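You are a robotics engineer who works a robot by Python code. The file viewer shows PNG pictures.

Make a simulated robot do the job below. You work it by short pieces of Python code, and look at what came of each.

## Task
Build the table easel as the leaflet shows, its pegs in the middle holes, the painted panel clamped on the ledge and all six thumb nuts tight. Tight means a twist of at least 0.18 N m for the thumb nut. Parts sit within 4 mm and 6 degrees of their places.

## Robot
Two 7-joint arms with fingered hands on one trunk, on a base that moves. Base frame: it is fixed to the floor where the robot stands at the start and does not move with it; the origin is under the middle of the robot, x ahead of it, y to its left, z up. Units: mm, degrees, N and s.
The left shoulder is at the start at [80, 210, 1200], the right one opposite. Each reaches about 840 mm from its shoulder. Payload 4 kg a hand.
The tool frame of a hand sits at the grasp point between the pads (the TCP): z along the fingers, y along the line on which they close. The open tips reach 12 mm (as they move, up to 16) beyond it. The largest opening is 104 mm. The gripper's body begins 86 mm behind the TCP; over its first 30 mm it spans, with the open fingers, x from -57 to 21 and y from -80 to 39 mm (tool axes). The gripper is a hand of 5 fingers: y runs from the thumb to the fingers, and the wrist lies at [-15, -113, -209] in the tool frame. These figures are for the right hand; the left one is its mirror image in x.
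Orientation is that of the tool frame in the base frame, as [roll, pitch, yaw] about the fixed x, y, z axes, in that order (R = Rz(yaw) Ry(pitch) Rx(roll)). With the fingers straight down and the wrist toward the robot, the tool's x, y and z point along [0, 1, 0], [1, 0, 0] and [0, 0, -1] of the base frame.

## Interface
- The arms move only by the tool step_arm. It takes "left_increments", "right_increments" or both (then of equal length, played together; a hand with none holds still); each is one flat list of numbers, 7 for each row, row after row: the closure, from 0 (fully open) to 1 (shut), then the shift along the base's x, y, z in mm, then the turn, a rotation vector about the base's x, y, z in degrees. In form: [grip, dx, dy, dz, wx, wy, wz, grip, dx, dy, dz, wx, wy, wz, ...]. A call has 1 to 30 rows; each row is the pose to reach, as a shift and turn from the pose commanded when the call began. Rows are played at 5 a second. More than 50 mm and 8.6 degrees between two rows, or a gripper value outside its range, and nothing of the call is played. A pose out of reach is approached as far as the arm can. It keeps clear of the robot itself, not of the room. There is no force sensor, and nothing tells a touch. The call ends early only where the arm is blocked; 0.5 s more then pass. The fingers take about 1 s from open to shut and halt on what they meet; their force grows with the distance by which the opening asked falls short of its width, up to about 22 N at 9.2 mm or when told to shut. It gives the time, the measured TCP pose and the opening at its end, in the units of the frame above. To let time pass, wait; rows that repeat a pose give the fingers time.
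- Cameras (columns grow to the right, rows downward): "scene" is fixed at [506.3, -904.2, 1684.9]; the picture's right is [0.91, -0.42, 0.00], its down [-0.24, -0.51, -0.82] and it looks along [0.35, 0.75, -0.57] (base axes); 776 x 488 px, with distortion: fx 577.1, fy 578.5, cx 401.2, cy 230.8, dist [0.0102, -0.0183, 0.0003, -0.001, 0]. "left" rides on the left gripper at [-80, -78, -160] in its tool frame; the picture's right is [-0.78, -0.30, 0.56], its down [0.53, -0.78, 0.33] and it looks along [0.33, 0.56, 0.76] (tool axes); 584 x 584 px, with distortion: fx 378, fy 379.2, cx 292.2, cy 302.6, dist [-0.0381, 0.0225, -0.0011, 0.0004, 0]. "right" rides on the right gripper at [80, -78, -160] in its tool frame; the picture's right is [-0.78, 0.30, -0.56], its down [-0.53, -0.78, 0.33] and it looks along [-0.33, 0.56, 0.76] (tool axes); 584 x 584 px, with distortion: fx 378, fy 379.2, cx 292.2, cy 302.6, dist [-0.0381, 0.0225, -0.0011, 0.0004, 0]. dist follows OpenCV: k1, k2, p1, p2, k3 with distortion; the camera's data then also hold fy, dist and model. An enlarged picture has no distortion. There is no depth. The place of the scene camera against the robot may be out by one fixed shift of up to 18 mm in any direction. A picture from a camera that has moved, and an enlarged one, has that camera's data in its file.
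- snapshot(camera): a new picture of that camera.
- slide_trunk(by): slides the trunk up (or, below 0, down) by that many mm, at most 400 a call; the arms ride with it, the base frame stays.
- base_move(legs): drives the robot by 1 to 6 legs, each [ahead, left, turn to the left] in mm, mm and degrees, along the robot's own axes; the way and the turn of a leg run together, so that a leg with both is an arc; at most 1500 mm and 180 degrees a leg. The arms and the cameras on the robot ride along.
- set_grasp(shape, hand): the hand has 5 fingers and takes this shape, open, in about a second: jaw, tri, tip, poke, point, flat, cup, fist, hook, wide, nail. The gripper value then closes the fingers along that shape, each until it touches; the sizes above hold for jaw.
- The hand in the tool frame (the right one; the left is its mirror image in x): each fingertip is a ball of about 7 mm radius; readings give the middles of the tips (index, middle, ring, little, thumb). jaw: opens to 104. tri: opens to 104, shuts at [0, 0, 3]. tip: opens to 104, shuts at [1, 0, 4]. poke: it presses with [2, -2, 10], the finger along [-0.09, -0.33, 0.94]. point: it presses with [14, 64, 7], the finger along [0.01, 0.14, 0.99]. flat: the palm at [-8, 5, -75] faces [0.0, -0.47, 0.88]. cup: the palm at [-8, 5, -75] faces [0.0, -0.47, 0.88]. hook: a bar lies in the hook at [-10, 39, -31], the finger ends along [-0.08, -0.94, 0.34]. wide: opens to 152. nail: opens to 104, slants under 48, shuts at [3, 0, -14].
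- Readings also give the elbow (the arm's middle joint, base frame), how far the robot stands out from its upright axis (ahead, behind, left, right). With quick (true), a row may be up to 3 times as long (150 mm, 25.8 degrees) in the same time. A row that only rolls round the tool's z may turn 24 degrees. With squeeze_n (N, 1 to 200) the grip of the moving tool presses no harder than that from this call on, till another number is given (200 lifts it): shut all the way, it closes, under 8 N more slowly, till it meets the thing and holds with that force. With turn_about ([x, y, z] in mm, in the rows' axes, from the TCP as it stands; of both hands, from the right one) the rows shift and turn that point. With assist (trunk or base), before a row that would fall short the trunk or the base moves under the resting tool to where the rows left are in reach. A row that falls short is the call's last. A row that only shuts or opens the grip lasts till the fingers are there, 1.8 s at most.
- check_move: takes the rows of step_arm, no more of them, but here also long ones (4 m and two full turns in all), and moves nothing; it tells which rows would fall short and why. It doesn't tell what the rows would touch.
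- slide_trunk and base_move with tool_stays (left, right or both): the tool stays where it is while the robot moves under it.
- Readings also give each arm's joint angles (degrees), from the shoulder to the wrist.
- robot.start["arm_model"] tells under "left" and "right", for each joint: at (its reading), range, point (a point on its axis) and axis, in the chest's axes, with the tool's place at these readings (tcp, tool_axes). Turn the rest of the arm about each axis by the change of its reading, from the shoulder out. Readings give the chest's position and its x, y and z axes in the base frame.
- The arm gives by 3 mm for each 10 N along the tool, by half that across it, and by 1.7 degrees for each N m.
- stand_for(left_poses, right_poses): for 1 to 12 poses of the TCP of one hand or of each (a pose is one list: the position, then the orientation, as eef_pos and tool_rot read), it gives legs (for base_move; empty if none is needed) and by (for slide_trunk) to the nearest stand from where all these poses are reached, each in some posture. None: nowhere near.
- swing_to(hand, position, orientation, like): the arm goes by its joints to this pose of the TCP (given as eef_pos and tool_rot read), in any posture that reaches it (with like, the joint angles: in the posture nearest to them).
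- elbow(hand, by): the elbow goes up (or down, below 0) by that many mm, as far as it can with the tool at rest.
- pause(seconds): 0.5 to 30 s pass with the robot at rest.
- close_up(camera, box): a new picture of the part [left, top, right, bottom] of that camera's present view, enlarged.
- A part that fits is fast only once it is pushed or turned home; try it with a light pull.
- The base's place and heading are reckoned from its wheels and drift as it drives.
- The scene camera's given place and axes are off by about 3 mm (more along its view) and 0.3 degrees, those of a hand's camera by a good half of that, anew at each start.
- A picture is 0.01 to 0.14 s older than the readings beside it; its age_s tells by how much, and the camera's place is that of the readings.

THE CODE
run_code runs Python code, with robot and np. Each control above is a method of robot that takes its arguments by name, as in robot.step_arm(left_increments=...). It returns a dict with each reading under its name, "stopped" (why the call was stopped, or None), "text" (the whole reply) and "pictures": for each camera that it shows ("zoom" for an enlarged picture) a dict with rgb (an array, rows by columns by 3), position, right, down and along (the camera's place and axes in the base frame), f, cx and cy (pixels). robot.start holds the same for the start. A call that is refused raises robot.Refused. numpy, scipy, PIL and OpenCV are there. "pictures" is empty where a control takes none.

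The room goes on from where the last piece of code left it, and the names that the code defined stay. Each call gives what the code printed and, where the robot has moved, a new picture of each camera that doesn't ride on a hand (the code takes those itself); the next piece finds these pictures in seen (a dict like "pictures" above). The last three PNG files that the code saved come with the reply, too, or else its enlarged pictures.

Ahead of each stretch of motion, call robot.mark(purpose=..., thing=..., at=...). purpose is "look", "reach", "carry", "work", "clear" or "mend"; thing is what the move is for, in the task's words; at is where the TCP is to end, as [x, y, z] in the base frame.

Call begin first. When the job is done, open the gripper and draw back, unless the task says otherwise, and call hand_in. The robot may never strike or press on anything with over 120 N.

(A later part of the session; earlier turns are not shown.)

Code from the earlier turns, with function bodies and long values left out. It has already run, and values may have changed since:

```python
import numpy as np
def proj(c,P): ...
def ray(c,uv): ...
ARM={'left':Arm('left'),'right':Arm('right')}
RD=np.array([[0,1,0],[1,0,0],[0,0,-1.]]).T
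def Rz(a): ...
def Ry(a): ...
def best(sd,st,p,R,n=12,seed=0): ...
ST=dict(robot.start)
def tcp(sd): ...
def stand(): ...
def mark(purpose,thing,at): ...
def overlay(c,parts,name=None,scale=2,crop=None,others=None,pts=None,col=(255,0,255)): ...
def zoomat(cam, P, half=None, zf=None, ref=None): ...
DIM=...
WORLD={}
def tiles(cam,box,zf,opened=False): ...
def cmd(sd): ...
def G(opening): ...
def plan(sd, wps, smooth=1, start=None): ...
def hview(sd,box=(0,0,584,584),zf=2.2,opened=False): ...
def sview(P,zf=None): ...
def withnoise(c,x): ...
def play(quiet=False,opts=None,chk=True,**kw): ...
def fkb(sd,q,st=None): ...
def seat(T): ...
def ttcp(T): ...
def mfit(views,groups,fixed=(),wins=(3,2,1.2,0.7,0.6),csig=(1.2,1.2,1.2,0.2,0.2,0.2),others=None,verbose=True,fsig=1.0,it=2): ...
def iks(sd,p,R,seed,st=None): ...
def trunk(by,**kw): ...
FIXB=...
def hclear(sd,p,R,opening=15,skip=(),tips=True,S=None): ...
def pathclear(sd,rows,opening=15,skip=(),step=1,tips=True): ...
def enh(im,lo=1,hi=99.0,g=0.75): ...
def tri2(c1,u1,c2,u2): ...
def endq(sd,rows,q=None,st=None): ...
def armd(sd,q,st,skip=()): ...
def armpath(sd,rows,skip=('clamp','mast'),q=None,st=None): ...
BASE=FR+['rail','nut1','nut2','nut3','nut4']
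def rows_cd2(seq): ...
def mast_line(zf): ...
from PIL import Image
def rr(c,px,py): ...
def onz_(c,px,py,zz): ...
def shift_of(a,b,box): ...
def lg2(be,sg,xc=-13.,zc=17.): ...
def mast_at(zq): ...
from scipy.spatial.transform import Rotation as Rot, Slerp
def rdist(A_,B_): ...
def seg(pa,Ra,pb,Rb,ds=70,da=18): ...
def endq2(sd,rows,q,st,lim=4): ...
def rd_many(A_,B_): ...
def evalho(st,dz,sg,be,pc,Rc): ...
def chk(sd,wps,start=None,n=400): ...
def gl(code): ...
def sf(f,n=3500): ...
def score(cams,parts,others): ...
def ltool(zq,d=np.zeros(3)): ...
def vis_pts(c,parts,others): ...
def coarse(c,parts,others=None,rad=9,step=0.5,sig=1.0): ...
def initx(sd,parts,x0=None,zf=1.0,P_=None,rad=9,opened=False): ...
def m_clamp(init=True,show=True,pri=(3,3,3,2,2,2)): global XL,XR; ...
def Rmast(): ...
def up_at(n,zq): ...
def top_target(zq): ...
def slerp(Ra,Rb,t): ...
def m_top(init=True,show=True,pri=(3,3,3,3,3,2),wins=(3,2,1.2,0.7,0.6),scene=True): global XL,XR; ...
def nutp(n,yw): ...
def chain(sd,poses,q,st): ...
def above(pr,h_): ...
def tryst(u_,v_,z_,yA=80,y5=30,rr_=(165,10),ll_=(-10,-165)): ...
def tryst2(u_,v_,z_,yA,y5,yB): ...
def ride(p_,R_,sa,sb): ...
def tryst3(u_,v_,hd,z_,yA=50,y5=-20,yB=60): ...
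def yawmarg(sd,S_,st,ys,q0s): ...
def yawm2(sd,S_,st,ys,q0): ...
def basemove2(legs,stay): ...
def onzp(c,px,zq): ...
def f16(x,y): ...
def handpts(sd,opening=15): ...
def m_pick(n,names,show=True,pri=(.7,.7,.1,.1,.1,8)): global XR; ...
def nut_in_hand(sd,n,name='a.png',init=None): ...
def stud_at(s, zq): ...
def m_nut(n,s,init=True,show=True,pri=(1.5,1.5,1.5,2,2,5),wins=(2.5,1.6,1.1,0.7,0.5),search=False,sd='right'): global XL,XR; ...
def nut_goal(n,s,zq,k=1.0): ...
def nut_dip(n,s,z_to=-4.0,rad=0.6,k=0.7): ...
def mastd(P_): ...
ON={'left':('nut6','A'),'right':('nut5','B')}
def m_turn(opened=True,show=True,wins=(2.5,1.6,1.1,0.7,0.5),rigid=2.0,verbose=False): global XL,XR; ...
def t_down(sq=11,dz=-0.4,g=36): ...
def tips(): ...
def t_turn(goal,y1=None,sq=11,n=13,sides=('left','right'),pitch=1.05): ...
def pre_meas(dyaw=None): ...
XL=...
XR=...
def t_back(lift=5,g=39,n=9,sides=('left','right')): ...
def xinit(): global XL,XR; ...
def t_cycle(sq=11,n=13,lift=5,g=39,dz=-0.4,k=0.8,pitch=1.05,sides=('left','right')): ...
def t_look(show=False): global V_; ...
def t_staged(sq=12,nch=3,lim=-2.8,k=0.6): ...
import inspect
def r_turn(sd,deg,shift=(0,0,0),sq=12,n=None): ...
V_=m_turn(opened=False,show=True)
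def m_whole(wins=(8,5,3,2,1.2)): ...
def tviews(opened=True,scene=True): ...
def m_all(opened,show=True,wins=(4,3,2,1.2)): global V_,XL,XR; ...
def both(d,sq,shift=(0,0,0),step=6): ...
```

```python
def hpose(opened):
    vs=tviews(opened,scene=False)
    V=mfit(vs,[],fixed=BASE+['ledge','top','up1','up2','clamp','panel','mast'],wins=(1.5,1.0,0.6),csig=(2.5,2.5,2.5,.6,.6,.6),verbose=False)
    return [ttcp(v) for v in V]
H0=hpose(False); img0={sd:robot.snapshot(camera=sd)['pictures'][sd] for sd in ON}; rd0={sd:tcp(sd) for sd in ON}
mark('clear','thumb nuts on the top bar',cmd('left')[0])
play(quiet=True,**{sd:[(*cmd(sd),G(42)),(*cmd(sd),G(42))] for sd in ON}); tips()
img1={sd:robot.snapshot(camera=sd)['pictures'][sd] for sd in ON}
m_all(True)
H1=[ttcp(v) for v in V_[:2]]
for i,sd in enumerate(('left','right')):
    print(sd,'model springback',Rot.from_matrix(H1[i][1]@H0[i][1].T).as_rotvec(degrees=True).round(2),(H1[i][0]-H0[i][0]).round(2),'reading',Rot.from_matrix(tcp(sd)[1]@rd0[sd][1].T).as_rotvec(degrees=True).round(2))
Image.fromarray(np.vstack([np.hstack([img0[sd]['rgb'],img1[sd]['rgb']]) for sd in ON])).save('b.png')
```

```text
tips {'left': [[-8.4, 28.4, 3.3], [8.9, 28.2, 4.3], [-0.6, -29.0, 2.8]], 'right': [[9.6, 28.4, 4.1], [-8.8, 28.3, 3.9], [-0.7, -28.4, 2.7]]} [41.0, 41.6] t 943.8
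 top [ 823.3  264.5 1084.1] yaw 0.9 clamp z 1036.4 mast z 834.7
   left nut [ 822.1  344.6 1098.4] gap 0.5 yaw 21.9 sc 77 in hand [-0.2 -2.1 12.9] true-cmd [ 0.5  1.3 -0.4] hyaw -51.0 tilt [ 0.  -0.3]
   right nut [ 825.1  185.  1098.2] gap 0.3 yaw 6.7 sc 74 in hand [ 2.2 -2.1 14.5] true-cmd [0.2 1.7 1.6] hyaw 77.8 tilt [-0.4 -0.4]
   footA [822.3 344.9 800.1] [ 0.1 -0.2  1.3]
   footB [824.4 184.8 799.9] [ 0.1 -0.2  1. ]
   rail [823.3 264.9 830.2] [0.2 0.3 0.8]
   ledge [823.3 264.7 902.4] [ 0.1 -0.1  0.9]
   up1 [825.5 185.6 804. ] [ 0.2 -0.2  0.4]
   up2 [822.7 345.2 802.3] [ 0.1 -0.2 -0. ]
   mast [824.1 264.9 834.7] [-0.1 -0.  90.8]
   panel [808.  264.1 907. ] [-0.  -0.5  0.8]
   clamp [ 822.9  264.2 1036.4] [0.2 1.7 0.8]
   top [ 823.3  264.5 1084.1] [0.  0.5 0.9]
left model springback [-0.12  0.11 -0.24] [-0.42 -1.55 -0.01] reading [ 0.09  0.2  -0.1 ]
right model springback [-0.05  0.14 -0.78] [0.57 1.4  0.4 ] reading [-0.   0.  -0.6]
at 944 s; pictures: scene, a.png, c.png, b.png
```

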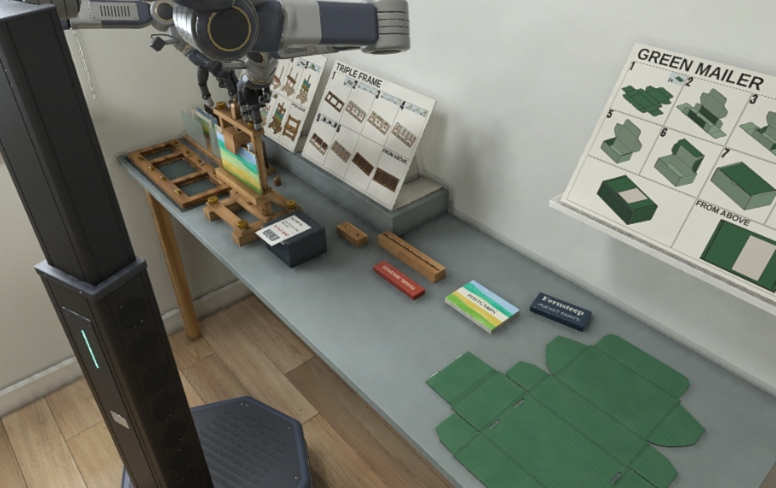

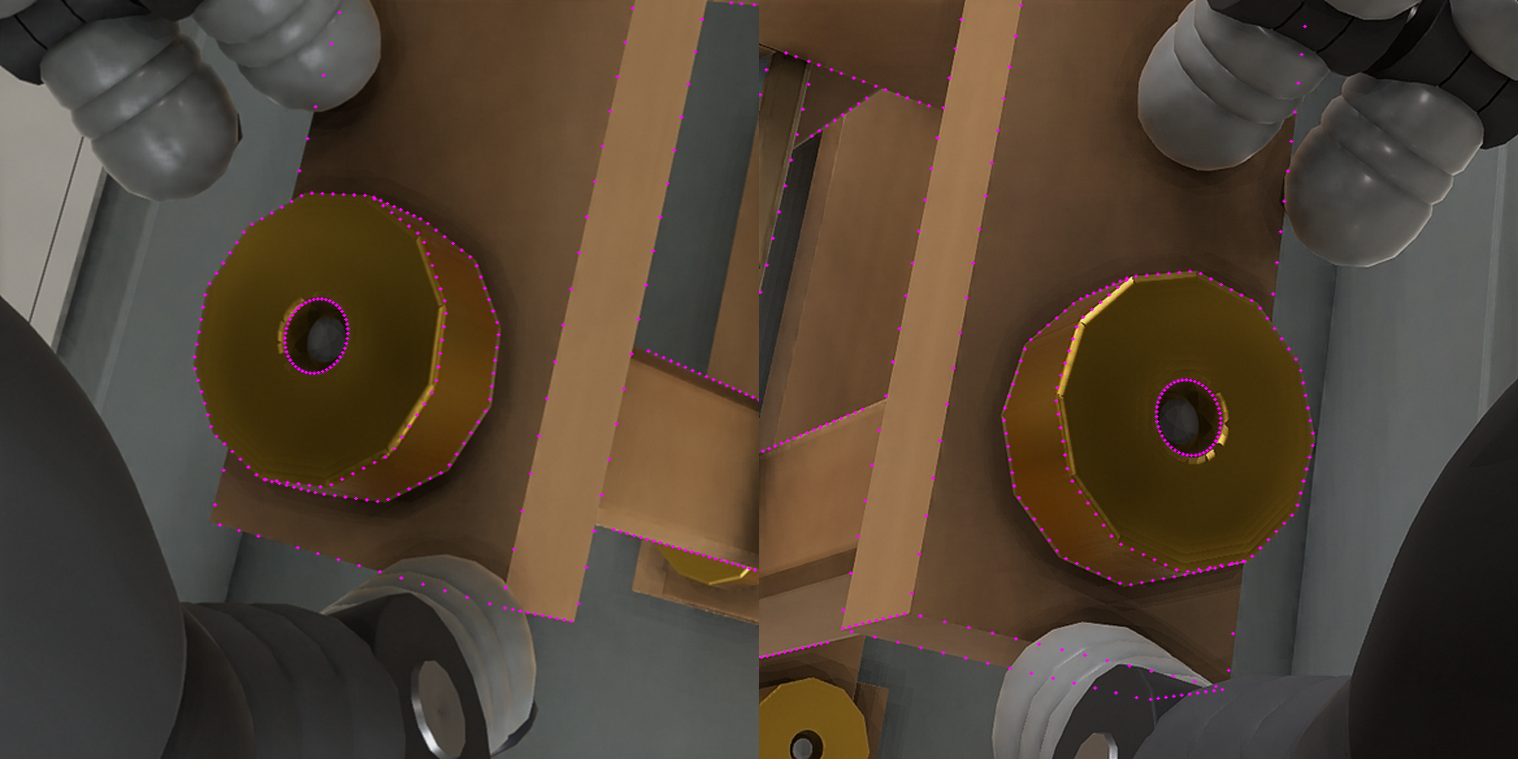

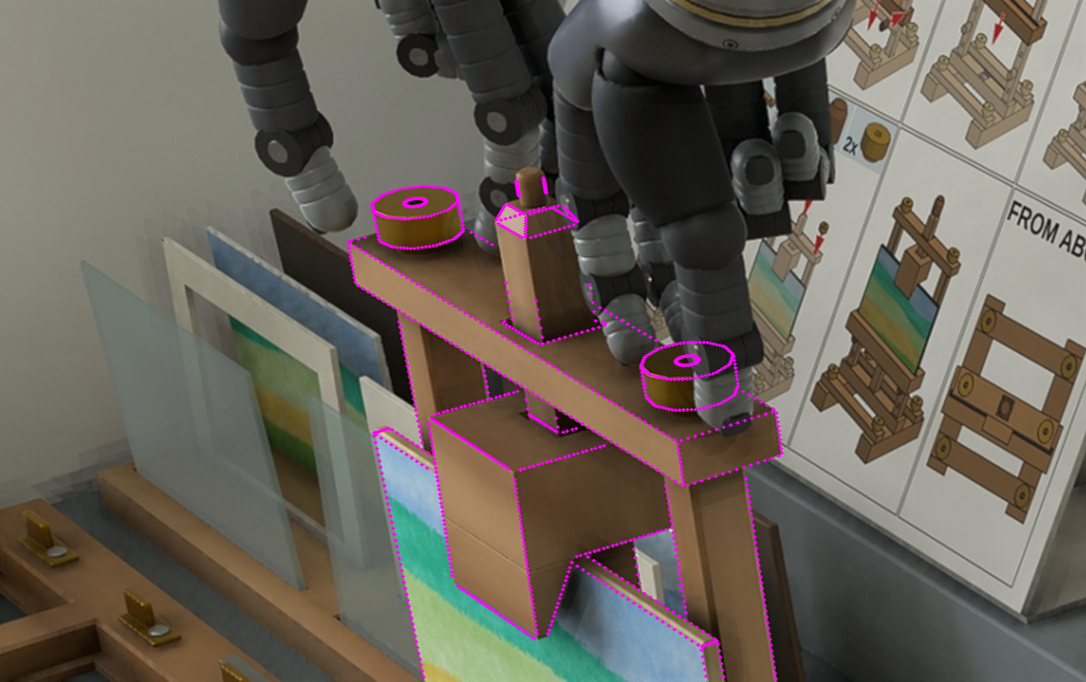

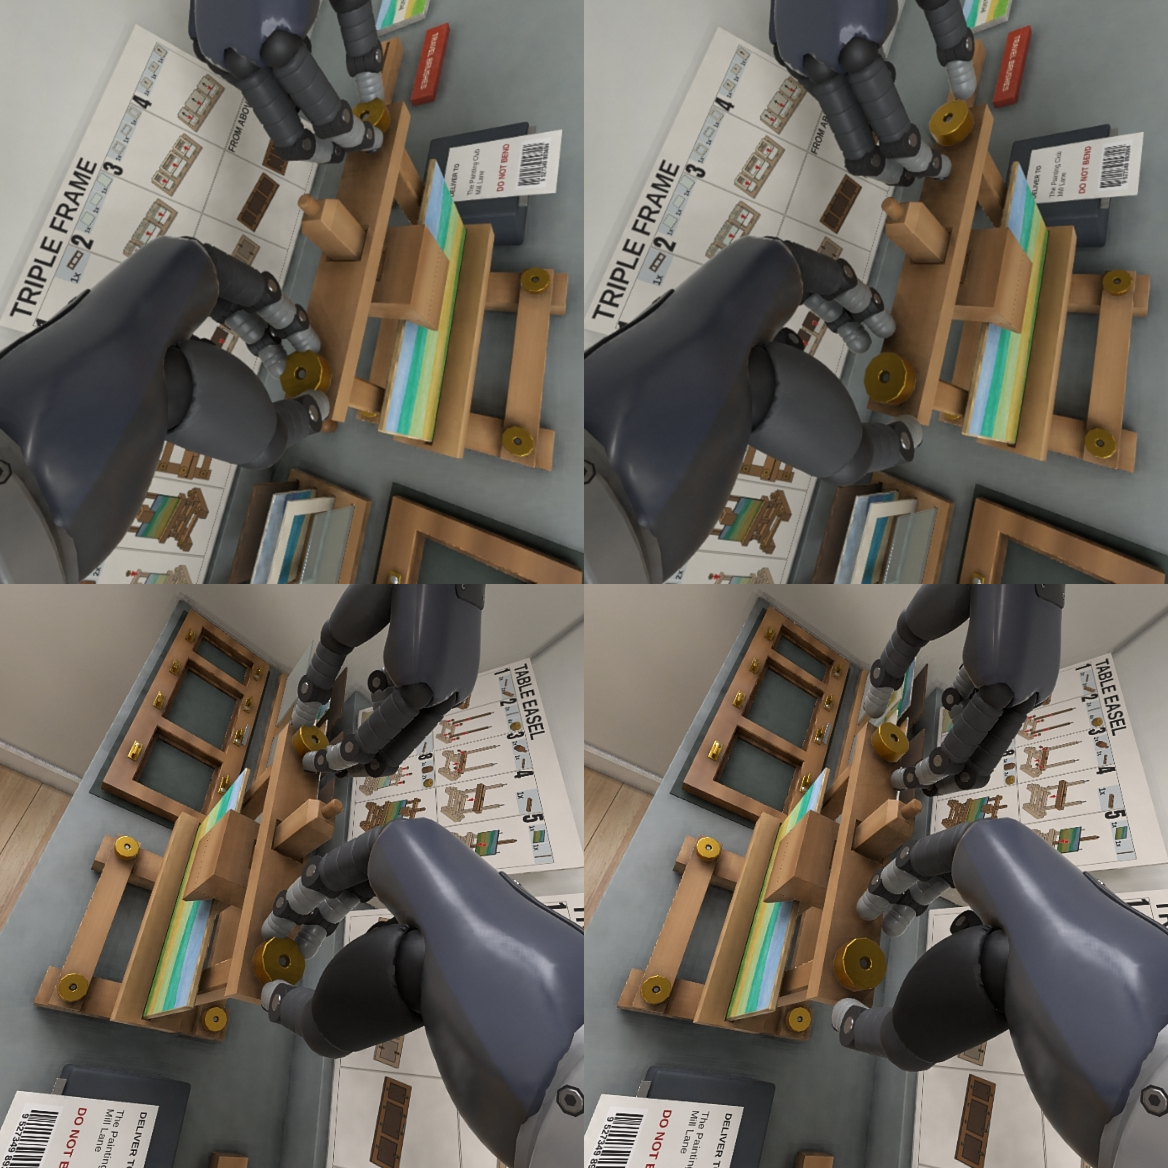

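```python
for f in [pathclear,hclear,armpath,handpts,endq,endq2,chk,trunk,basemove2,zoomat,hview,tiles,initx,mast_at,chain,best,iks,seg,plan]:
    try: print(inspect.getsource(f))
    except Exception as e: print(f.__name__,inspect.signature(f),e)
print(DIM['fin'], list(WORLD.keys()))
a=sview(np.array([970.3,381.1,815]),6)
b=zoomat('right',np.array([1090,520,1000.]),zf=3)
c=zoomat('left',mast_at(1135),zf=6); d=zoomat('right',mast_at(1135),zf=6)
Image.fromarray(np.hstack([b['rgb'],c['rgb'],d['rgb']])).save('a.png'); Image.fromarray(a['rgb']).save('c.png')
```

```text
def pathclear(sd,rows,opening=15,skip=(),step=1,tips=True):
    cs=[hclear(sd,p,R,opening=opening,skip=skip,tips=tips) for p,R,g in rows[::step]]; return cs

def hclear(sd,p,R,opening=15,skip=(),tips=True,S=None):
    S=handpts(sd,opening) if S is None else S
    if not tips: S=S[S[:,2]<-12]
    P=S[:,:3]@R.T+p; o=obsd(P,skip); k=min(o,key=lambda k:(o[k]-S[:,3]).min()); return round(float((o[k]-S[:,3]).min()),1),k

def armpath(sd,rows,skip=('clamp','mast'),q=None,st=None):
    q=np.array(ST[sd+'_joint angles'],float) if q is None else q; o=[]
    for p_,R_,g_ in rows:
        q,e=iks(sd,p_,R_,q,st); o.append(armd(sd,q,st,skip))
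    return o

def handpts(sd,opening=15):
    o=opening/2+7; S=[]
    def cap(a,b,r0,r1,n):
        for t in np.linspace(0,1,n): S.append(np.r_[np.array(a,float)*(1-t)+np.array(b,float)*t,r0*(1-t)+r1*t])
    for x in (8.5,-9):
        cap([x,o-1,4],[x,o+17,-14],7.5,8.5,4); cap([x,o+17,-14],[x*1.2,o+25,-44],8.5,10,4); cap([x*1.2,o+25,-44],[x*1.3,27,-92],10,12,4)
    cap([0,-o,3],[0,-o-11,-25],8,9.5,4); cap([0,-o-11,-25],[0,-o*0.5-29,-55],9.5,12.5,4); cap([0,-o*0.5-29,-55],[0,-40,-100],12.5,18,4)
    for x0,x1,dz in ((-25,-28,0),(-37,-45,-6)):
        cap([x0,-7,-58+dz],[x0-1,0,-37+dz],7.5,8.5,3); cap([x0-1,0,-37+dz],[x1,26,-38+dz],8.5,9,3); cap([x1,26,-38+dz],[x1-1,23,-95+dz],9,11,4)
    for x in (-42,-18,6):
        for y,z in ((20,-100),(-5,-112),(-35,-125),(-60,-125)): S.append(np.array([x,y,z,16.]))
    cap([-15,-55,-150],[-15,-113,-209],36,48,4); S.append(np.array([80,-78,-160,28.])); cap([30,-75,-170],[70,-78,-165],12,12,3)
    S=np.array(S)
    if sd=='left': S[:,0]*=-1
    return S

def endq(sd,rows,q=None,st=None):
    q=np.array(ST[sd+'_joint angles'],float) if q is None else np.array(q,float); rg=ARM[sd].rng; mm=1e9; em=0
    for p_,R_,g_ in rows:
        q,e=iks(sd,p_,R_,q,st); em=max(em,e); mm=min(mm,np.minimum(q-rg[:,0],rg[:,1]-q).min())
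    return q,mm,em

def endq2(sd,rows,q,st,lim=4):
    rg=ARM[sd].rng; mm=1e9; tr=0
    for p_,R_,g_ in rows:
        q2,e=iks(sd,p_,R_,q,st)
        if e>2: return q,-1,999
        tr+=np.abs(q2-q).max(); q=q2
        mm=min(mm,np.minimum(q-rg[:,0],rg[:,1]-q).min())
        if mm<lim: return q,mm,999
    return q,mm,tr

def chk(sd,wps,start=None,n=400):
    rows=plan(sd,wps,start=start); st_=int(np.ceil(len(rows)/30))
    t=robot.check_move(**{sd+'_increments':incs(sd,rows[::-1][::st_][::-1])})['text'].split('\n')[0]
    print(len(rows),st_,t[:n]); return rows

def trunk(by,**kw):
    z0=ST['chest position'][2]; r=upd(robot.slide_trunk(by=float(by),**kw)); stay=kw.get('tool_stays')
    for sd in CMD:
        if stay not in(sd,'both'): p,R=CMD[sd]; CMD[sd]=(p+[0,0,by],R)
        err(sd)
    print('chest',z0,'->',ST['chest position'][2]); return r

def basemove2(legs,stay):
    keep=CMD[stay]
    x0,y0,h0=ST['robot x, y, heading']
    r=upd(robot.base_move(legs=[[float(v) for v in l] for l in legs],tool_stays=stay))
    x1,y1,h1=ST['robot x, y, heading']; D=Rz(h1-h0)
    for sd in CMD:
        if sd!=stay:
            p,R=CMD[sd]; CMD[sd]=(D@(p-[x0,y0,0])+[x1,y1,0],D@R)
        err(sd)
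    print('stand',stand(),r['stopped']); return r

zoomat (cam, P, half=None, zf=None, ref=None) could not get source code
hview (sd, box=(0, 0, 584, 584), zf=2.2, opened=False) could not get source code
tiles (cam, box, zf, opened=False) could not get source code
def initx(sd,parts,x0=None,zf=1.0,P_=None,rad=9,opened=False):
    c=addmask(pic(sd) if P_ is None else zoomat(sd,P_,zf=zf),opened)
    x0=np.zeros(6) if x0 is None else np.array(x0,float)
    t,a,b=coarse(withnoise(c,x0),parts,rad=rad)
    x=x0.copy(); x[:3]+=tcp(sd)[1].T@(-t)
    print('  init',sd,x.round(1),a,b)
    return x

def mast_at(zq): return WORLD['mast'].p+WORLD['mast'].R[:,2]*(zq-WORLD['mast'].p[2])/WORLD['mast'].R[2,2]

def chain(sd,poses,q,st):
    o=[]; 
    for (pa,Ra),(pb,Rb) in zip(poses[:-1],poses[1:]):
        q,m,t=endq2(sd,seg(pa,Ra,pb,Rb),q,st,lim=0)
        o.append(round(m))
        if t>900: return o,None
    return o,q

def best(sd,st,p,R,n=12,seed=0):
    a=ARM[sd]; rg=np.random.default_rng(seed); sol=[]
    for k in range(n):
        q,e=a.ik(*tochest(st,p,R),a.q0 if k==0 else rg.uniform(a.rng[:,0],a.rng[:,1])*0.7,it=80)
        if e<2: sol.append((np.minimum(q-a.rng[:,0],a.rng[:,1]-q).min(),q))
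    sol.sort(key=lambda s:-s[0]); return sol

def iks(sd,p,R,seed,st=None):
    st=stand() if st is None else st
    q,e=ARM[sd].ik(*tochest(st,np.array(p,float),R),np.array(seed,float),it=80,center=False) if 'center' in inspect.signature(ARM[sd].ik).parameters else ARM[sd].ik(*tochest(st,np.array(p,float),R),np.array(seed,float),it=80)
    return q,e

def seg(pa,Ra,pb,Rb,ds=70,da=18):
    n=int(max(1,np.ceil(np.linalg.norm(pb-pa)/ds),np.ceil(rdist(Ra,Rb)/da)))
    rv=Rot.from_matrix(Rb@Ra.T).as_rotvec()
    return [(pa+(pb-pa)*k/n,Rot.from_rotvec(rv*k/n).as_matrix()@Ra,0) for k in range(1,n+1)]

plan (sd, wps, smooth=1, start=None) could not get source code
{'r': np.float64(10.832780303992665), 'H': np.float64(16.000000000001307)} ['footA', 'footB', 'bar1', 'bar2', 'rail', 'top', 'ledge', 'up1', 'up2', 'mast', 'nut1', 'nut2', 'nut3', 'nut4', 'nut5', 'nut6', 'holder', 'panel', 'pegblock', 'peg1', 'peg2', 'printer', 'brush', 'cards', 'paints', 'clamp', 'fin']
at 944 s; pictures: a.png, c.png
```

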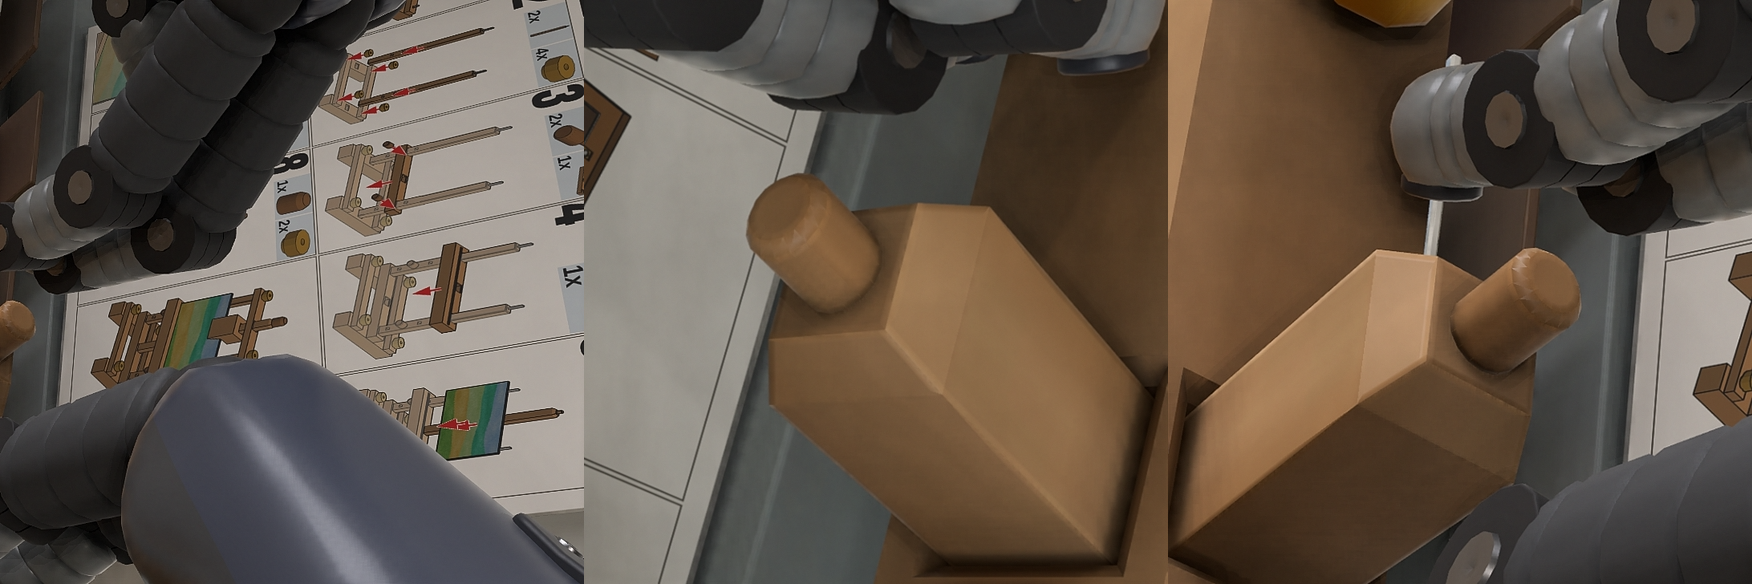

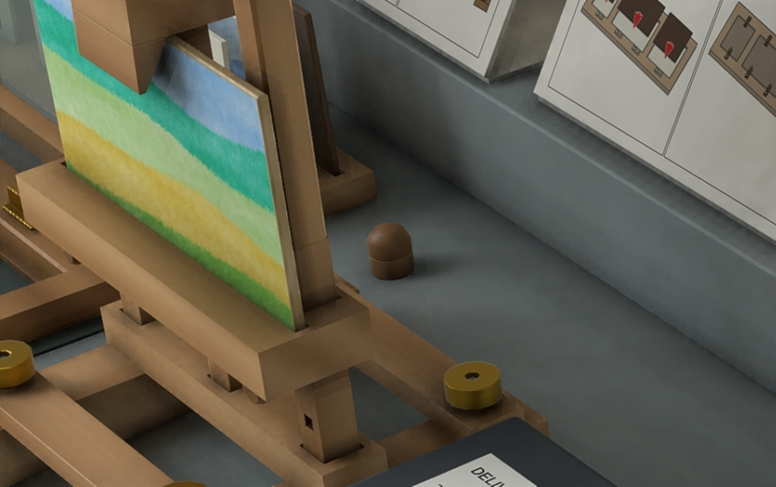

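```python
cL=withnoise(zoomat('left',mast_at(1135),zf=8),XL); cR=withnoise(zoomat('right',mast_at(1135),zf=8),XR)
def circ(c0,r,n=36,R=np.eye(3)): t=np.linspace(0,2*np.pi,n,endpoint=False); return np.array(c0)+np.c_[r*np.cos(t),r*np.sin(t),0*t]@R.T
m=WORLD['mast']; zt=m.p[2]+294.8
pts=np.vstack([circ(mast_at(zt),3.84),circ(mast_at(zt+10),3.84),circ(mast_at(zt+11),3.0)])
a=np.hstack([overlay(c,[m],None,scale=1.4,pts=pts) for c in (cL,cR)]); Image.fromarray(a).save('a.png')
s6=sview(np.array([970.3,381.1,815]),6); u=proj(s6,np.array([[970.3,381.1,815]]))[0]
pf=np.vstack([circ([970.3,381.1,800+z],r) for z,r in ((0,10.83),(16,10.83),(22,10.83),(27,9),(32,0.1))])
o=overlay(s6,[],None,scale=6,pts=pf); x,y=(u*6).astype(int); o2=np.array(Image.fromarray(s6['rgb']).resize((776*6,488*6),Image.BICUBIC))
Image.fromarray(np.hstack([o[y-300:y+300,x-300:x+300],enh(o2[y-300:y+300,x-300:x+300]) if 0 else (o2[y-300:y+300,x-300:x+300].astype(float)*1.8).clip(0,255).astype(np.uint8)])).save('c.png')
```

```text
at 944 s; pictures: a.png, c.png
```

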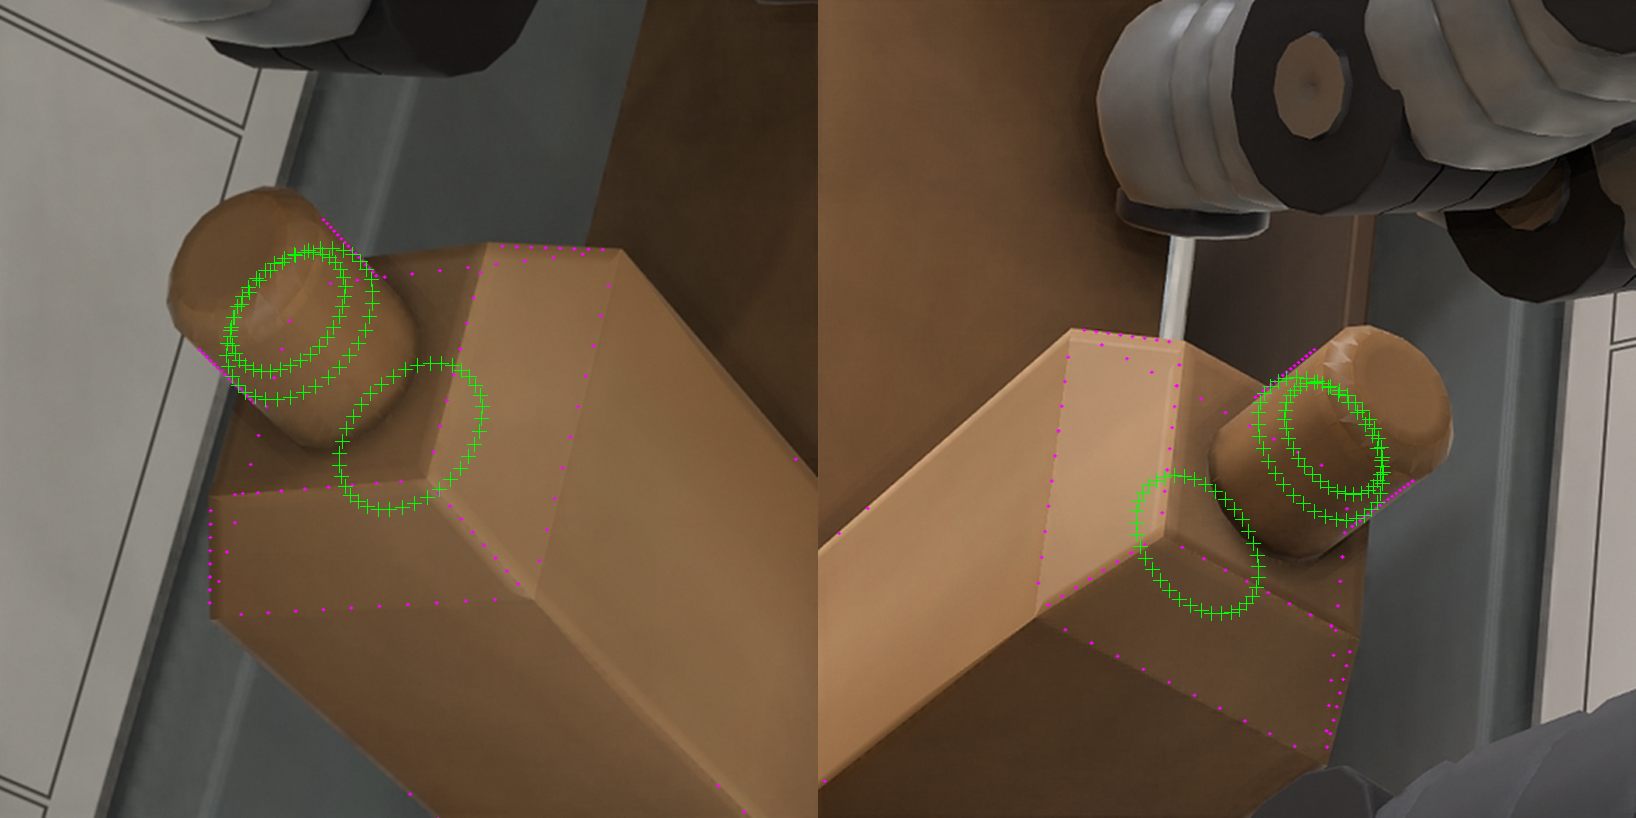

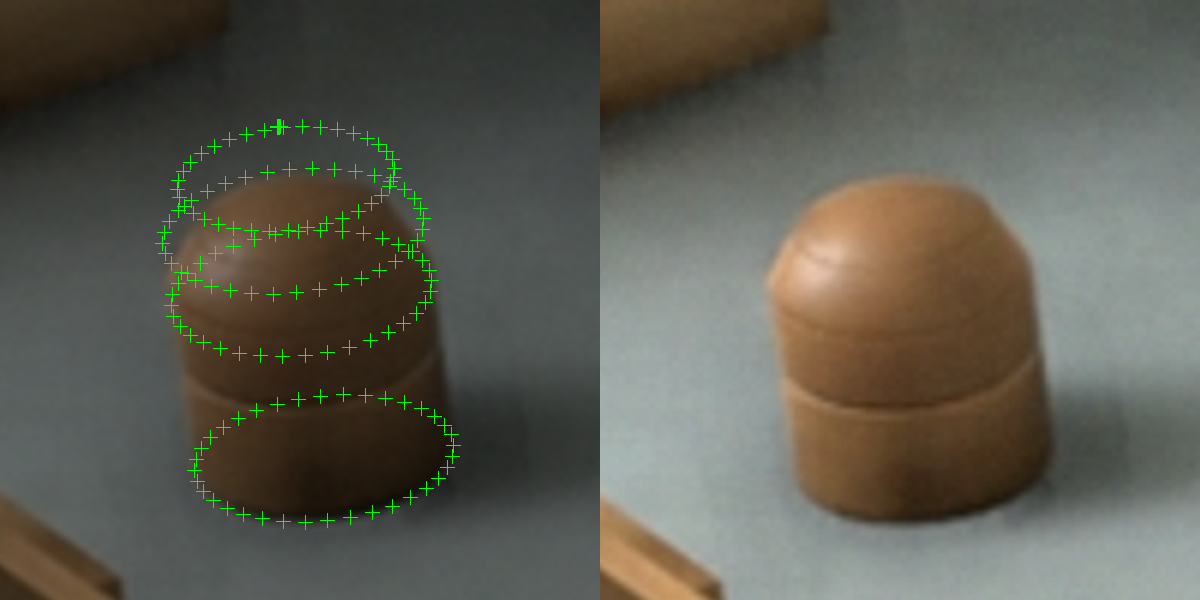

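```python
st0=np.array(stand()); print(st0, FIXB)
pF=np.array([970.3,381.1,815.5])
qL=np.array(ST['left_joint angles'],float); print(fkb('left',qL,st0)[2][[1,3,5]].round())
for dz in (0,-100,-150,-200,-250):
    st=st0+[0,0,0,dz]; o=[]
    for yw in (-110,-90,-70,-50,-30,-10,10):
        R=Rz(yw)@RD; q,e=iks('left',pF,R,qL,st)
        rg=ARM['left'].rng; mm=np.minimum(q-rg[:,0],rg[:,1]-q).min()
        o.append((yw,round(e),round(mm),armd('left',q,st,skip=()),hclear('left',pF,R,opening=36,skip=('fin','table'))))
    print(dz); [print('   ',x) for x in o]
```

```text
[ 479.09   13.08   19.45 1446.1 ] {'table': ([670, -995, 700], [1255, 870, 800]), 'shelf': ([1043, -71.7, 800], [1252, 800, 869]), 'wall': ([1255.3, -1500, 0], [1400, 900, 2500]), 'label': ([738, 20, 866], [800, 100, 880]), 'pframe': ([690, 424, 800], [874, 800, 826]), 'rack': ([880, 455, 800], [1010, 800, 930]), 'wshelf': ([1050, -1100, 1110], [1255, -512, 1126]), 'wleaf': ([1062, -1100, 1126], [1255, -525, 1500]), 'mailer': ([730, -1000, 800], [1190, -477, 804])}
[[ 483.  236. 1447.]
 [ 476.  522. 1353.]
 [ 762.  435. 1323.]]
0
    (-110, 88, 2, (6, 'nut6'), (2.7, 'rack'))
    (-90, 74, 2, (9, 'nut6'), (1.4, 'rack'))
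    (-70, 56, 2, (11, 'nut6'), (-5.0, 'rack'))
    (-50, 36, 2, (9, 'top'), (-5.5, 'rack'))
    (-30, 16, 2, (1, 'top'), (-3.1, 'rack'))
    (-10, 0, 7, (-10, 'top'), (8.5, 'rack'))
    (10, 0, 20, (-28, 'up2'), (-14.0, 'up2'))
-100
    (-110, 51, 2, (4, 'nut6'), (2.7, 'rack'))
    (-90, 35, 2, (15, 'nut6'), (1.4, 'rack'))
    (-70, 15, 2, (2, 'rack'), (-5.0, 'rack'))
    (-50, 0, 16, (-5, 'rack'), (-5.5, 'rack'))
    (-30, 0, 36, (1, 'rack'), (-3.1, 'rack'))
    (-10, 0, 47, (10, 'panel'), (8.5, 'rack'))
    (10, 0, 53, (-27, 'panel'), (-14.0, 'up2'))
-150
    (-110, 36, 2, (0, 'nut6'), (2.7, 'rack'))
    (-90, 19, 2, (5, 'rack'), (1.4, 'rack'))
    (-70, 0, 6, (-6, 'rack'), (-5.0, 'rack'))
    (-50, 0, 33, (-5, 'rack'), (-5.5, 'rack'))
    (-30, 0, 48, (1, 'rack'), (-3.1, 'rack'))
    (-10, 0, 45, (12, 'panel'), (8.5, 'rack'))
    (10, 0, 53, (-25, 'panel'), (-14.0, 'up2'))
-200
    (-110, 23, 2, (-1, 'top'), (2.7, 'rack'))
    (-90, 6, 2, (-3, 'rack'), (1.4, 'rack'))
    (-70, 0, 25, (-6, 'rack'), (-5.0, 'rack'))
    (-50, 0, 43, (-5, 'rack'), (-5.5, 'rack'))
    (-30, 0, 52, (1, 'rack'), (-3.1, 'rack'))
    (-10, 0, 45, (14, 'up2'), (8.5, 'rack'))
    (10, 0, 51, (-21, 'panel'), (-14.0, 'up2'))
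-250
    (-110, 13, 2, (-9, 'top'), (2.7, 'rack'))
    (-90, 0, 11, (-6, 'rack'), (1.4, 'rack'))
    (-70, 0, 35, (-6, 'rack'), (-5.0, 'rack'))
    (-50, 0, 51, (-5, 'rack'), (-5.5, 'rack'))
    (-30, 0, 52, (1, 'rack'), (-3.1, 'rack'))
    (-10, 0, 46, (14, 'up2'), (8.5, 'rack'))
    (10, 0, 50, (-21, 'up2'), (-14.0, 'up2'))
at 944 s; pictures: none, as the robot has not moved
```

```python
cA=withnoise(zoomat('left',np.array([945,490,880.]),zf=3.2),XL); sA=sview(np.array([945,520,880.]),5); cB=withnoise(zoomat('right',np.array([945,520,880.]),zf=4),XR)
lo,hi=FIXB['rack']; 
def boxpts(lo,hi,n=14):
    P_=[]
    for ax in range(3):
        o=[a for a in range(3) if a!=ax]
        for i in (0,1):
            for j in (0,1):
                for t in np.linspace(0,1,n):
                    p=np.zeros(3); p[ax]=lo[ax]+t*(hi[ax]-lo[ax]); p[o[0]]=(lo,hi)[i][o[0]]; p[o[1]]=(lo,hi)[j][o[1]]; P_.append(p)
    return np.array(P_)
bp=boxpts(lo,[hi[0],620,hi[2]])
Image.fromarray(np.hstack([overlay(cA,[],None,scale=1.5,pts=bp),overlay(cB,[],None,scale=1.5,pts=bp)])).save('a.png'); overlay(sA,[],'c.png',scale=2,pts=bp)
```

```text
at 944 s; pictures: a.png, c.png
```

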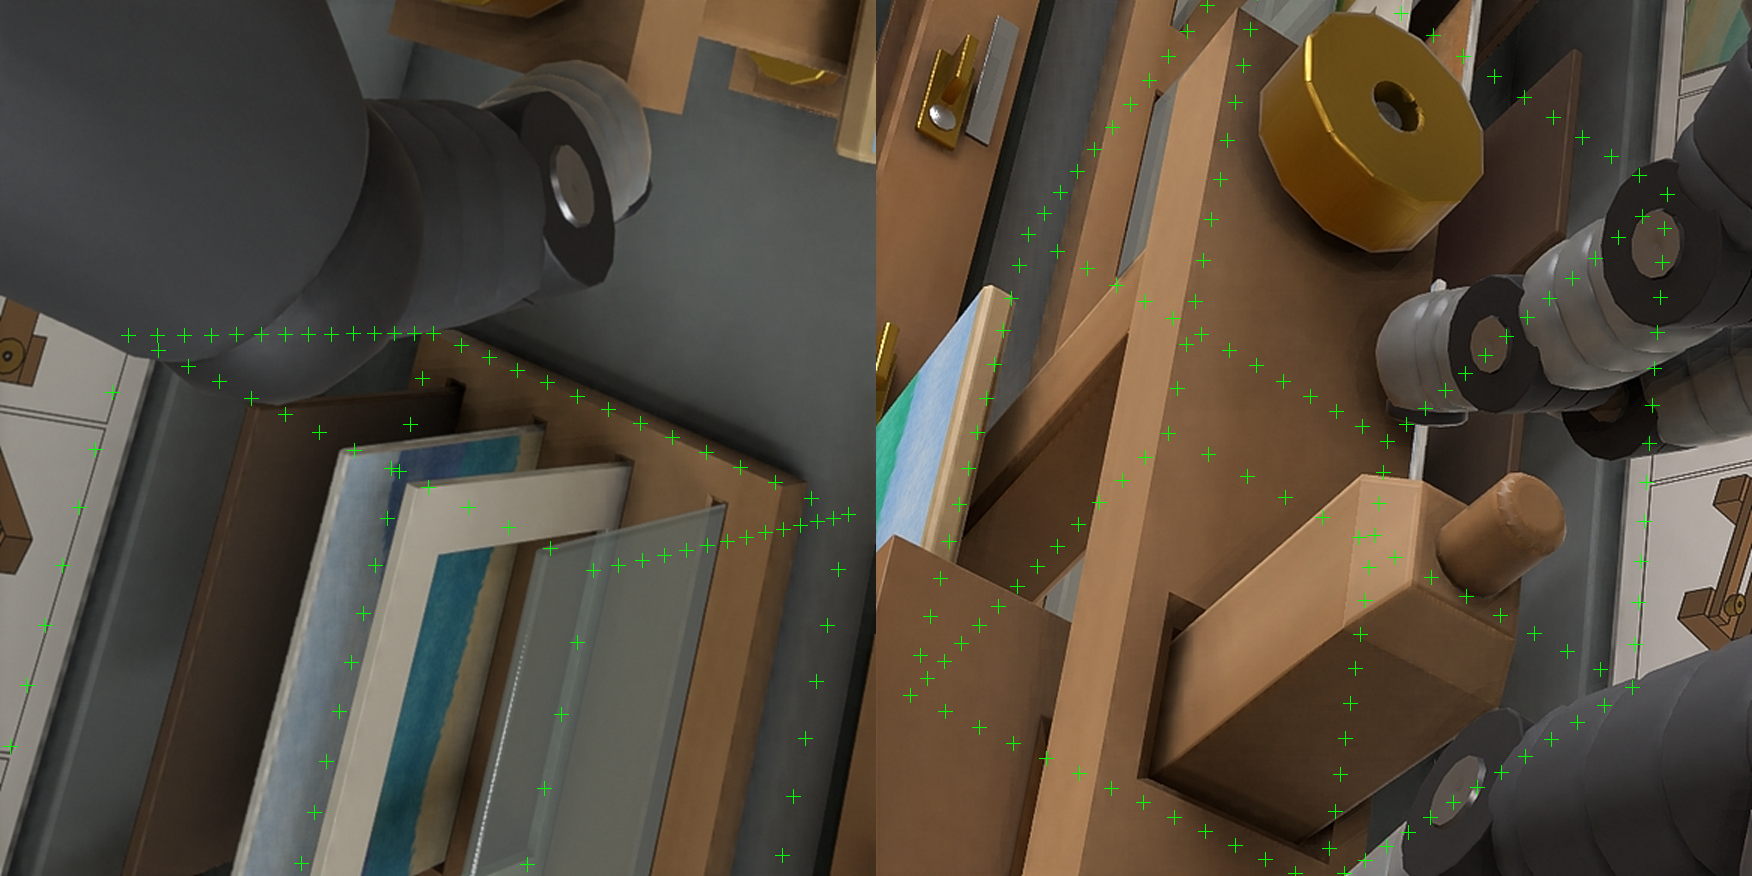

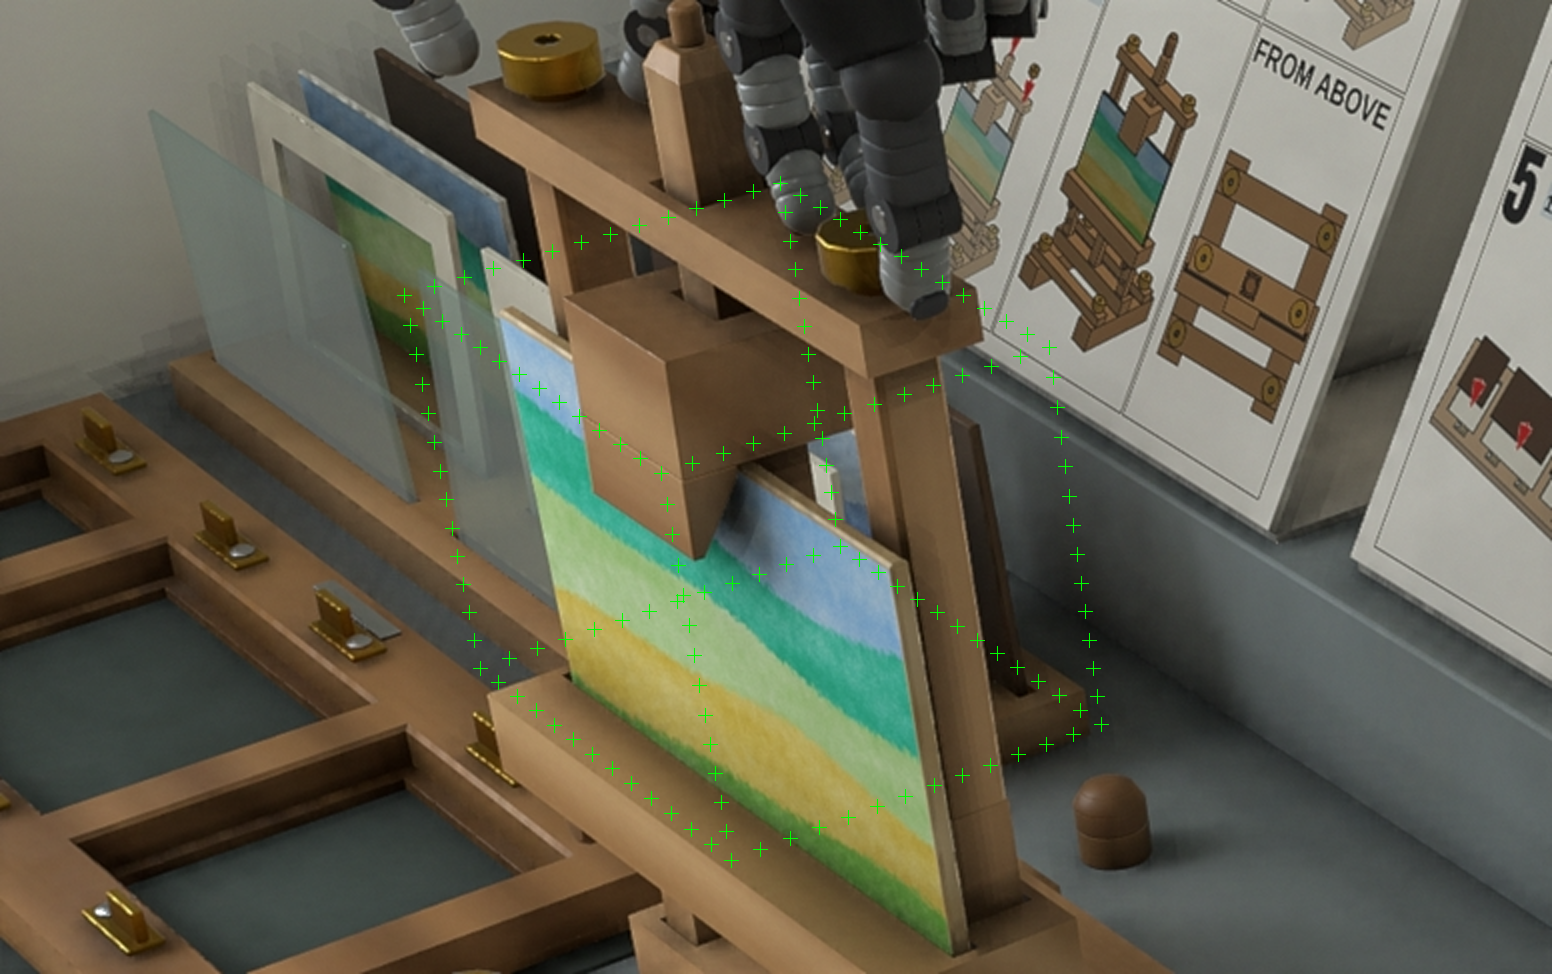

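```python
print(tri2(cA,np.array([250,406])/1.5,sA,np.array([978,424])/2))
print(tri2(cA,np.array([411,485])/1.5,sA,np.array([833,466])/2))
for nm,px,u_ in (('glass',(538,551),911),('mat',(411,485),937),('pic',(342,451),963),('back',(250,406),989)):
    print(nm,[onzp(cA,np.array(px)/1.5,z).round(1) for z in (895,905,915)])
for px in ((720,505),(628,463),(540,425),(458,392)): print(onzp(cA,np.array(px)/1.5,813).round(1))
for px in ((150,110),(348,243)):
    d=ray(sA,np.array([px],float)/2)[0]; print((sA['position']+d*(908-sA['position'][0])/d[0]).round(1))
```

```text
(array([986.75, 463.32, 908.1 ]), np.float64(0.9686538149986264))
(array([936.72, 461.97, 910.66]), np.float64(1.048897918619812))
glass [array([910.7, 466.9, 895. ]), array([905.5, 463.9, 905. ]), array([900.2, 460.9, 915. ])]
mat [array([945.8, 466.7, 895. ]), array([939.6, 463.7, 905. ]), array([933.4, 460.7, 915. ])]
pic [array([966.5, 466.9, 895. ]), array([959.7, 463.9, 905. ]), array([953. , 460.9, 915. ])]
back [array([996. , 467.2, 895. ]), array([988.5, 464.2, 905. ]), array([981. , 461.2, 915. ])]
[907.5 462.4 813. ]
[934.4 462.4 813. ]
[961.9 462.9 813. ]
[989.1 463.9 813. ]
[908.  880.  901.5]
[908.  728.3 902.9]
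at 944 s; pictures: none, as the robot has not moved
```

```python
FIXB['rack']=([900,461,800],[992,890,912]); FIXB['rackb']=([886,454,800],[1010,890,816])
res=[]
for dz in (-130,-170,-210):
    st=st0+[0,0,0,dz]
    for yw in (-80,-70,-60,-50,-40,-30,-20):
        for ty in (-10,0,10):
            R=Rz(yw)@RD@Ry(ty); q,e=iks('left',pF,R,qL,st)
            if e>2: continue
            rg=ARM['left'].rng; mm=np.minimum(q-rg[:,0],rg[:,1]-q).min()
            res.append((dz,yw,ty,round(mm),armd('left',q,st,skip=()),hclear('left',pF,R,opening=36,skip=('fin','table')),q.round().tolist()))
for r_ in res:
    if r_[3]>15 and r_[2]==0 or (r_[3]>15 and r_[0]==-170): print(r_)
```

```text
(-130, -50, 0, 27, (14, 'rack'), (12.5, 'shelf'), [27.0, 57.0, -85.0, 29.0, 110.0, -54.0, -86.0])
(-130, -40, 0, 36, (16, 'rack'), (4.3, 'up2'), [32.0, 55.0, -88.0, 38.0, 105.0, -45.0, -72.0])
(-130, -30, 0, 44, (20, 'rack'), (3.6, 'up2'), [36.0, 55.0, -92.0, 46.0, 98.0, -38.0, -56.0])
(-130, -20, 0, 49, (25, 'rack'), (10.6, 'up2'), [39.0, 55.0, -97.0, 51.0, 87.0, -31.0, -35.0])
(-170, -80, 10, 26, (13, 'rack'), (20.2, 'rack'), [26.0, 61.0, -85.0, 28.0, 113.0, -68.0, -114.0])
(-170, -70, 0, 16, (12, 'rack'), (12.5, 'shelf'), [19.0, 63.0, -84.0, 18.0, 115.0, -71.0, -104.0])
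(-170, -70, 10, 36, (15, 'rack'), (20.3, 'shelf'), [32.0, 60.0, -86.0, 38.0, 109.0, -59.0, -102.0])
(-170, -60, 0, 28, (13, 'rack'), (11.7, 'shelf'), [27.0, 61.0, -86.0, 30.0, 112.0, -63.0, -91.0])
(-170, -60, 10, 44, (17, 'rack'), (12.9, 'ledge'), [36.0, 59.0, -89.0, 46.0, 105.0, -51.0, -89.0])
(-170, -50, -10, 17, (7, 'rack'), (3.3, 'rack'), [21.0, 62.0, -84.0, 19.0, 116.0, -67.0, -84.0])
(-170, -50, 0, 37, (14, 'rack'), (12.5, 'shelf'), [32.0, 60.0, -88.0, 39.0, 108.0, -55.0, -78.0])
(-170, -50, 10, 51, (21, 'rack'), (-8.0, 'up2'), [40.0, 58.0, -92.0, 53.0, 99.0, -44.0, -74.0])
(-170, -40, -10, 30, (7, 'rack'), (3.3, 'rack'), [29.0, 60.0, -86.0, 32.0, 112.0, -58.0, -71.0])
(-170, -40, 0, 45, (16, 'rack'), (4.3, 'up2'), [37.0, 59.0, -91.0, 47.0, 102.0, -47.0, -64.0])
(-170, -40, 10, 51, (26, 'rack'), (-17.2, 'up2'), [42.0, 58.0, -96.0, 58.0, 90.0, -36.0, -56.0])
(-170, -30, -10, 39, (8, 'rack'), (3.3, 'rack'), [35.0, 59.0, -88.0, 41.0, 107.0, -50.0, -57.0])
(-170, -30, 0, 52, (20, 'rack'), (3.6, 'up2'), [40.0, 59.0, -94.0, 54.0, 95.0, -40.0, -47.0])
(-170, -30, 10, 46, (16, 'panel'), (-8.1, 'up2'), [43.0, 60.0, -101.0, 63.0, 77.0, -31.0, -33.0])
(-170, -20, -10, 47, (9, 'rack'), (3.3, 'rack'), [39.0, 58.0, -92.0, 49.0, 100.0, -42.0, -41.0])
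(-170, -20, 0, 48, (25, 'rack'), (10.6, 'up2'), [42.0, 60.0, -99.0, 59.0, 84.0, -33.0, -27.0])
(-170, -20, 10, 44, (-2, 'up2'), (4.6, 'up2'), [43.0, 60.0, -103.0, 66.0, 59.0, -30.0, -6.0])
(-210, -70, 0, 27, (12, 'rack'), (12.5, 'shelf'), [25.0, 66.0, -86.0, 29.0, 114.0, -72.0, -97.0])
(-210, -60, 0, 37, (13, 'rack'), (11.7, 'shelf'), [31.0, 65.0, -87.0, 39.0, 110.0, -64.0, -85.0])
(-210, -50, 0, 45, (14, 'rack'), (12.5, 'shelf'), [36.0, 64.0, -89.0, 47.0, 106.0, -56.0, -72.0])
(-210, -40, 0, 52, (16, 'rack'), (4.3, 'up2'), [40.0, 63.0, -92.0, 54.0, 101.0, -49.0, -58.0])
(-210, -30, 0, 52, (20, 'rack'), (3.6, 'up2'), [43.0, 63.0, -95.0, 60.0, 93.0, -42.0, -41.0])
(-210, -20, 0, 48, (25, 'rack'), (10.6, 'up2'), [44.0, 64.0, -99.0, 65.0, 83.0, -36.0, -21.0])
at 944 s; pictures: none, as the robot has not moved
```

```python
RF=Rz(-62)@RD; DZ=-170
pl0,Rl0=cmd('left'); pr0,Rr0=cmd('right')
seat(V_[0]); seat(V_[1]); pl0,Rl0=cmd('left'); pr0,Rr0=cmd('right')
pLa=np.array([968,381,1075.]); pRa=np.array([850,70,1170.]); RRa=Rz(72)@RD
wl=[(pl0+[0,0,32],Rl0,G(42),120,40),(np.array([900,368,1150.]),Rz(-56)@RD,G(40),220,40),(pLa,RF,G(38),220,40)]
wr=[(pr0+[0,0,32],Rr0,G(42),120,40),(pRa,RRa,G(42),160,40)]
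rl=chk('left',wl); rr=chk('right',wr)
print(pathclear('left',rl,42)); print(armpath('left',rl,skip=())); print(pathclear('right',rr,42)); print(armpath('right',rr,skip=()))
ql,mm,em=endq('left',rl); qr,mr,er=endq('right',rr); print(ql.round(),mm,em,qr.round(),mr,er)
for dz in np.linspace(0,DZ,6):
    st=st0+[0,0,0,dz]; print(round(dz),armd('left',ql,st),hclear('left',pLa+[0,0,dz],RF,38),armd('right',qr,st),hclear('right',pRa+[0,0,dz],RRa,42))
st=st0+[0,0,0,DZ]; dn=[(pLa+[0,0,DZ]+(pF-pLa-[0,0,DZ])*t,RF,0) for t in np.linspace(0,1,6)]
print(armpath('left',dn,skip=(),q=ql,st=st),pathclear('left',dn,38,skip=('fin','table')),endq('left',dn,ql,st))
```

```text
seat left [ 0.45  1.3  -0.45] [-0.31 -0.04 -0.04]
seat right [0.17 1.66 1.62] [-0.41  0.36 -0.24]
7 1 every row is in reach
7 1 every row is in reach
[(6.7, 'nut6'), (19.1, 'nut6'), (35.4, 'nut6'), (60.9, 'top'), (77.0, 'top'), (101.5, 'top'), (111.2, 'nut6')]
[(127, 'nut6'), (145, 'nut6'), (153, 'nut6'), (161, 'nut6'), (152, 'nut6'), (145, 'nut6'), (145, 'nut6')]
[(6.8, 'nut5'), (20.5, 'nut5'), (26.1, 'up1'), (33.0, 'nut5'), (49.6, 'nut5'), (72.3, 'nut5'), (83.2, 'nut5')]
[(128, 'nut5'), (147, 'nut5'), (162, 'nut5'), (179, 'nut5'), (198, 'nut5'), (209, 'wleaf'), (206, 'wleaf')]
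[ 34.  69. -87.  46. 111. -68. -80.] 38.96375253640808 6.030581108122426e-13 [  50.   91. -109.  124.   60.  -41.   34.] 23.201277929271555 6.486696121742023e-13
0 (145, 'nut6') (111.2, 'nut6') (206, 'wleaf') (83.2, 'nut5')
-34 (126, 'top') (82.3, 'nut6') (202, 'nut5') (61.8, 'nut5')
-68 (109, 'top') (57.3, 'nut6') (179, 'nut5') (47.8, 'top')
-102 (99, 'top') (36.8, 'top') (159, 'nut5') (38.0, 'top')
-136 (86, 'nut6') (26.4, 'top') (143, 'nut5') (36.2, 'top')
-170 (76, 'nut6') (29.6, 'top') (132, 'nut5') (46.9, 'up1')
[(76, 'nut6'), (73, 'top'), (66, 'rack'), (48, 'rack'), (30, 'rack'), (13, 'rack')] [(29.6, 'top'), (36.4, 'rack'), (32.1, 'rack'), (25.1, 'shelf'), (13.8, 'shelf'), (11.8, 'shelf')] (array([ 25.51,  61.7 , -85.19,  27.95, 112.47, -64.27, -93.77]), np.float64(25.947111613039414), np.float64(4.770012909285285e-13))
at 944 s; pictures: scene
```

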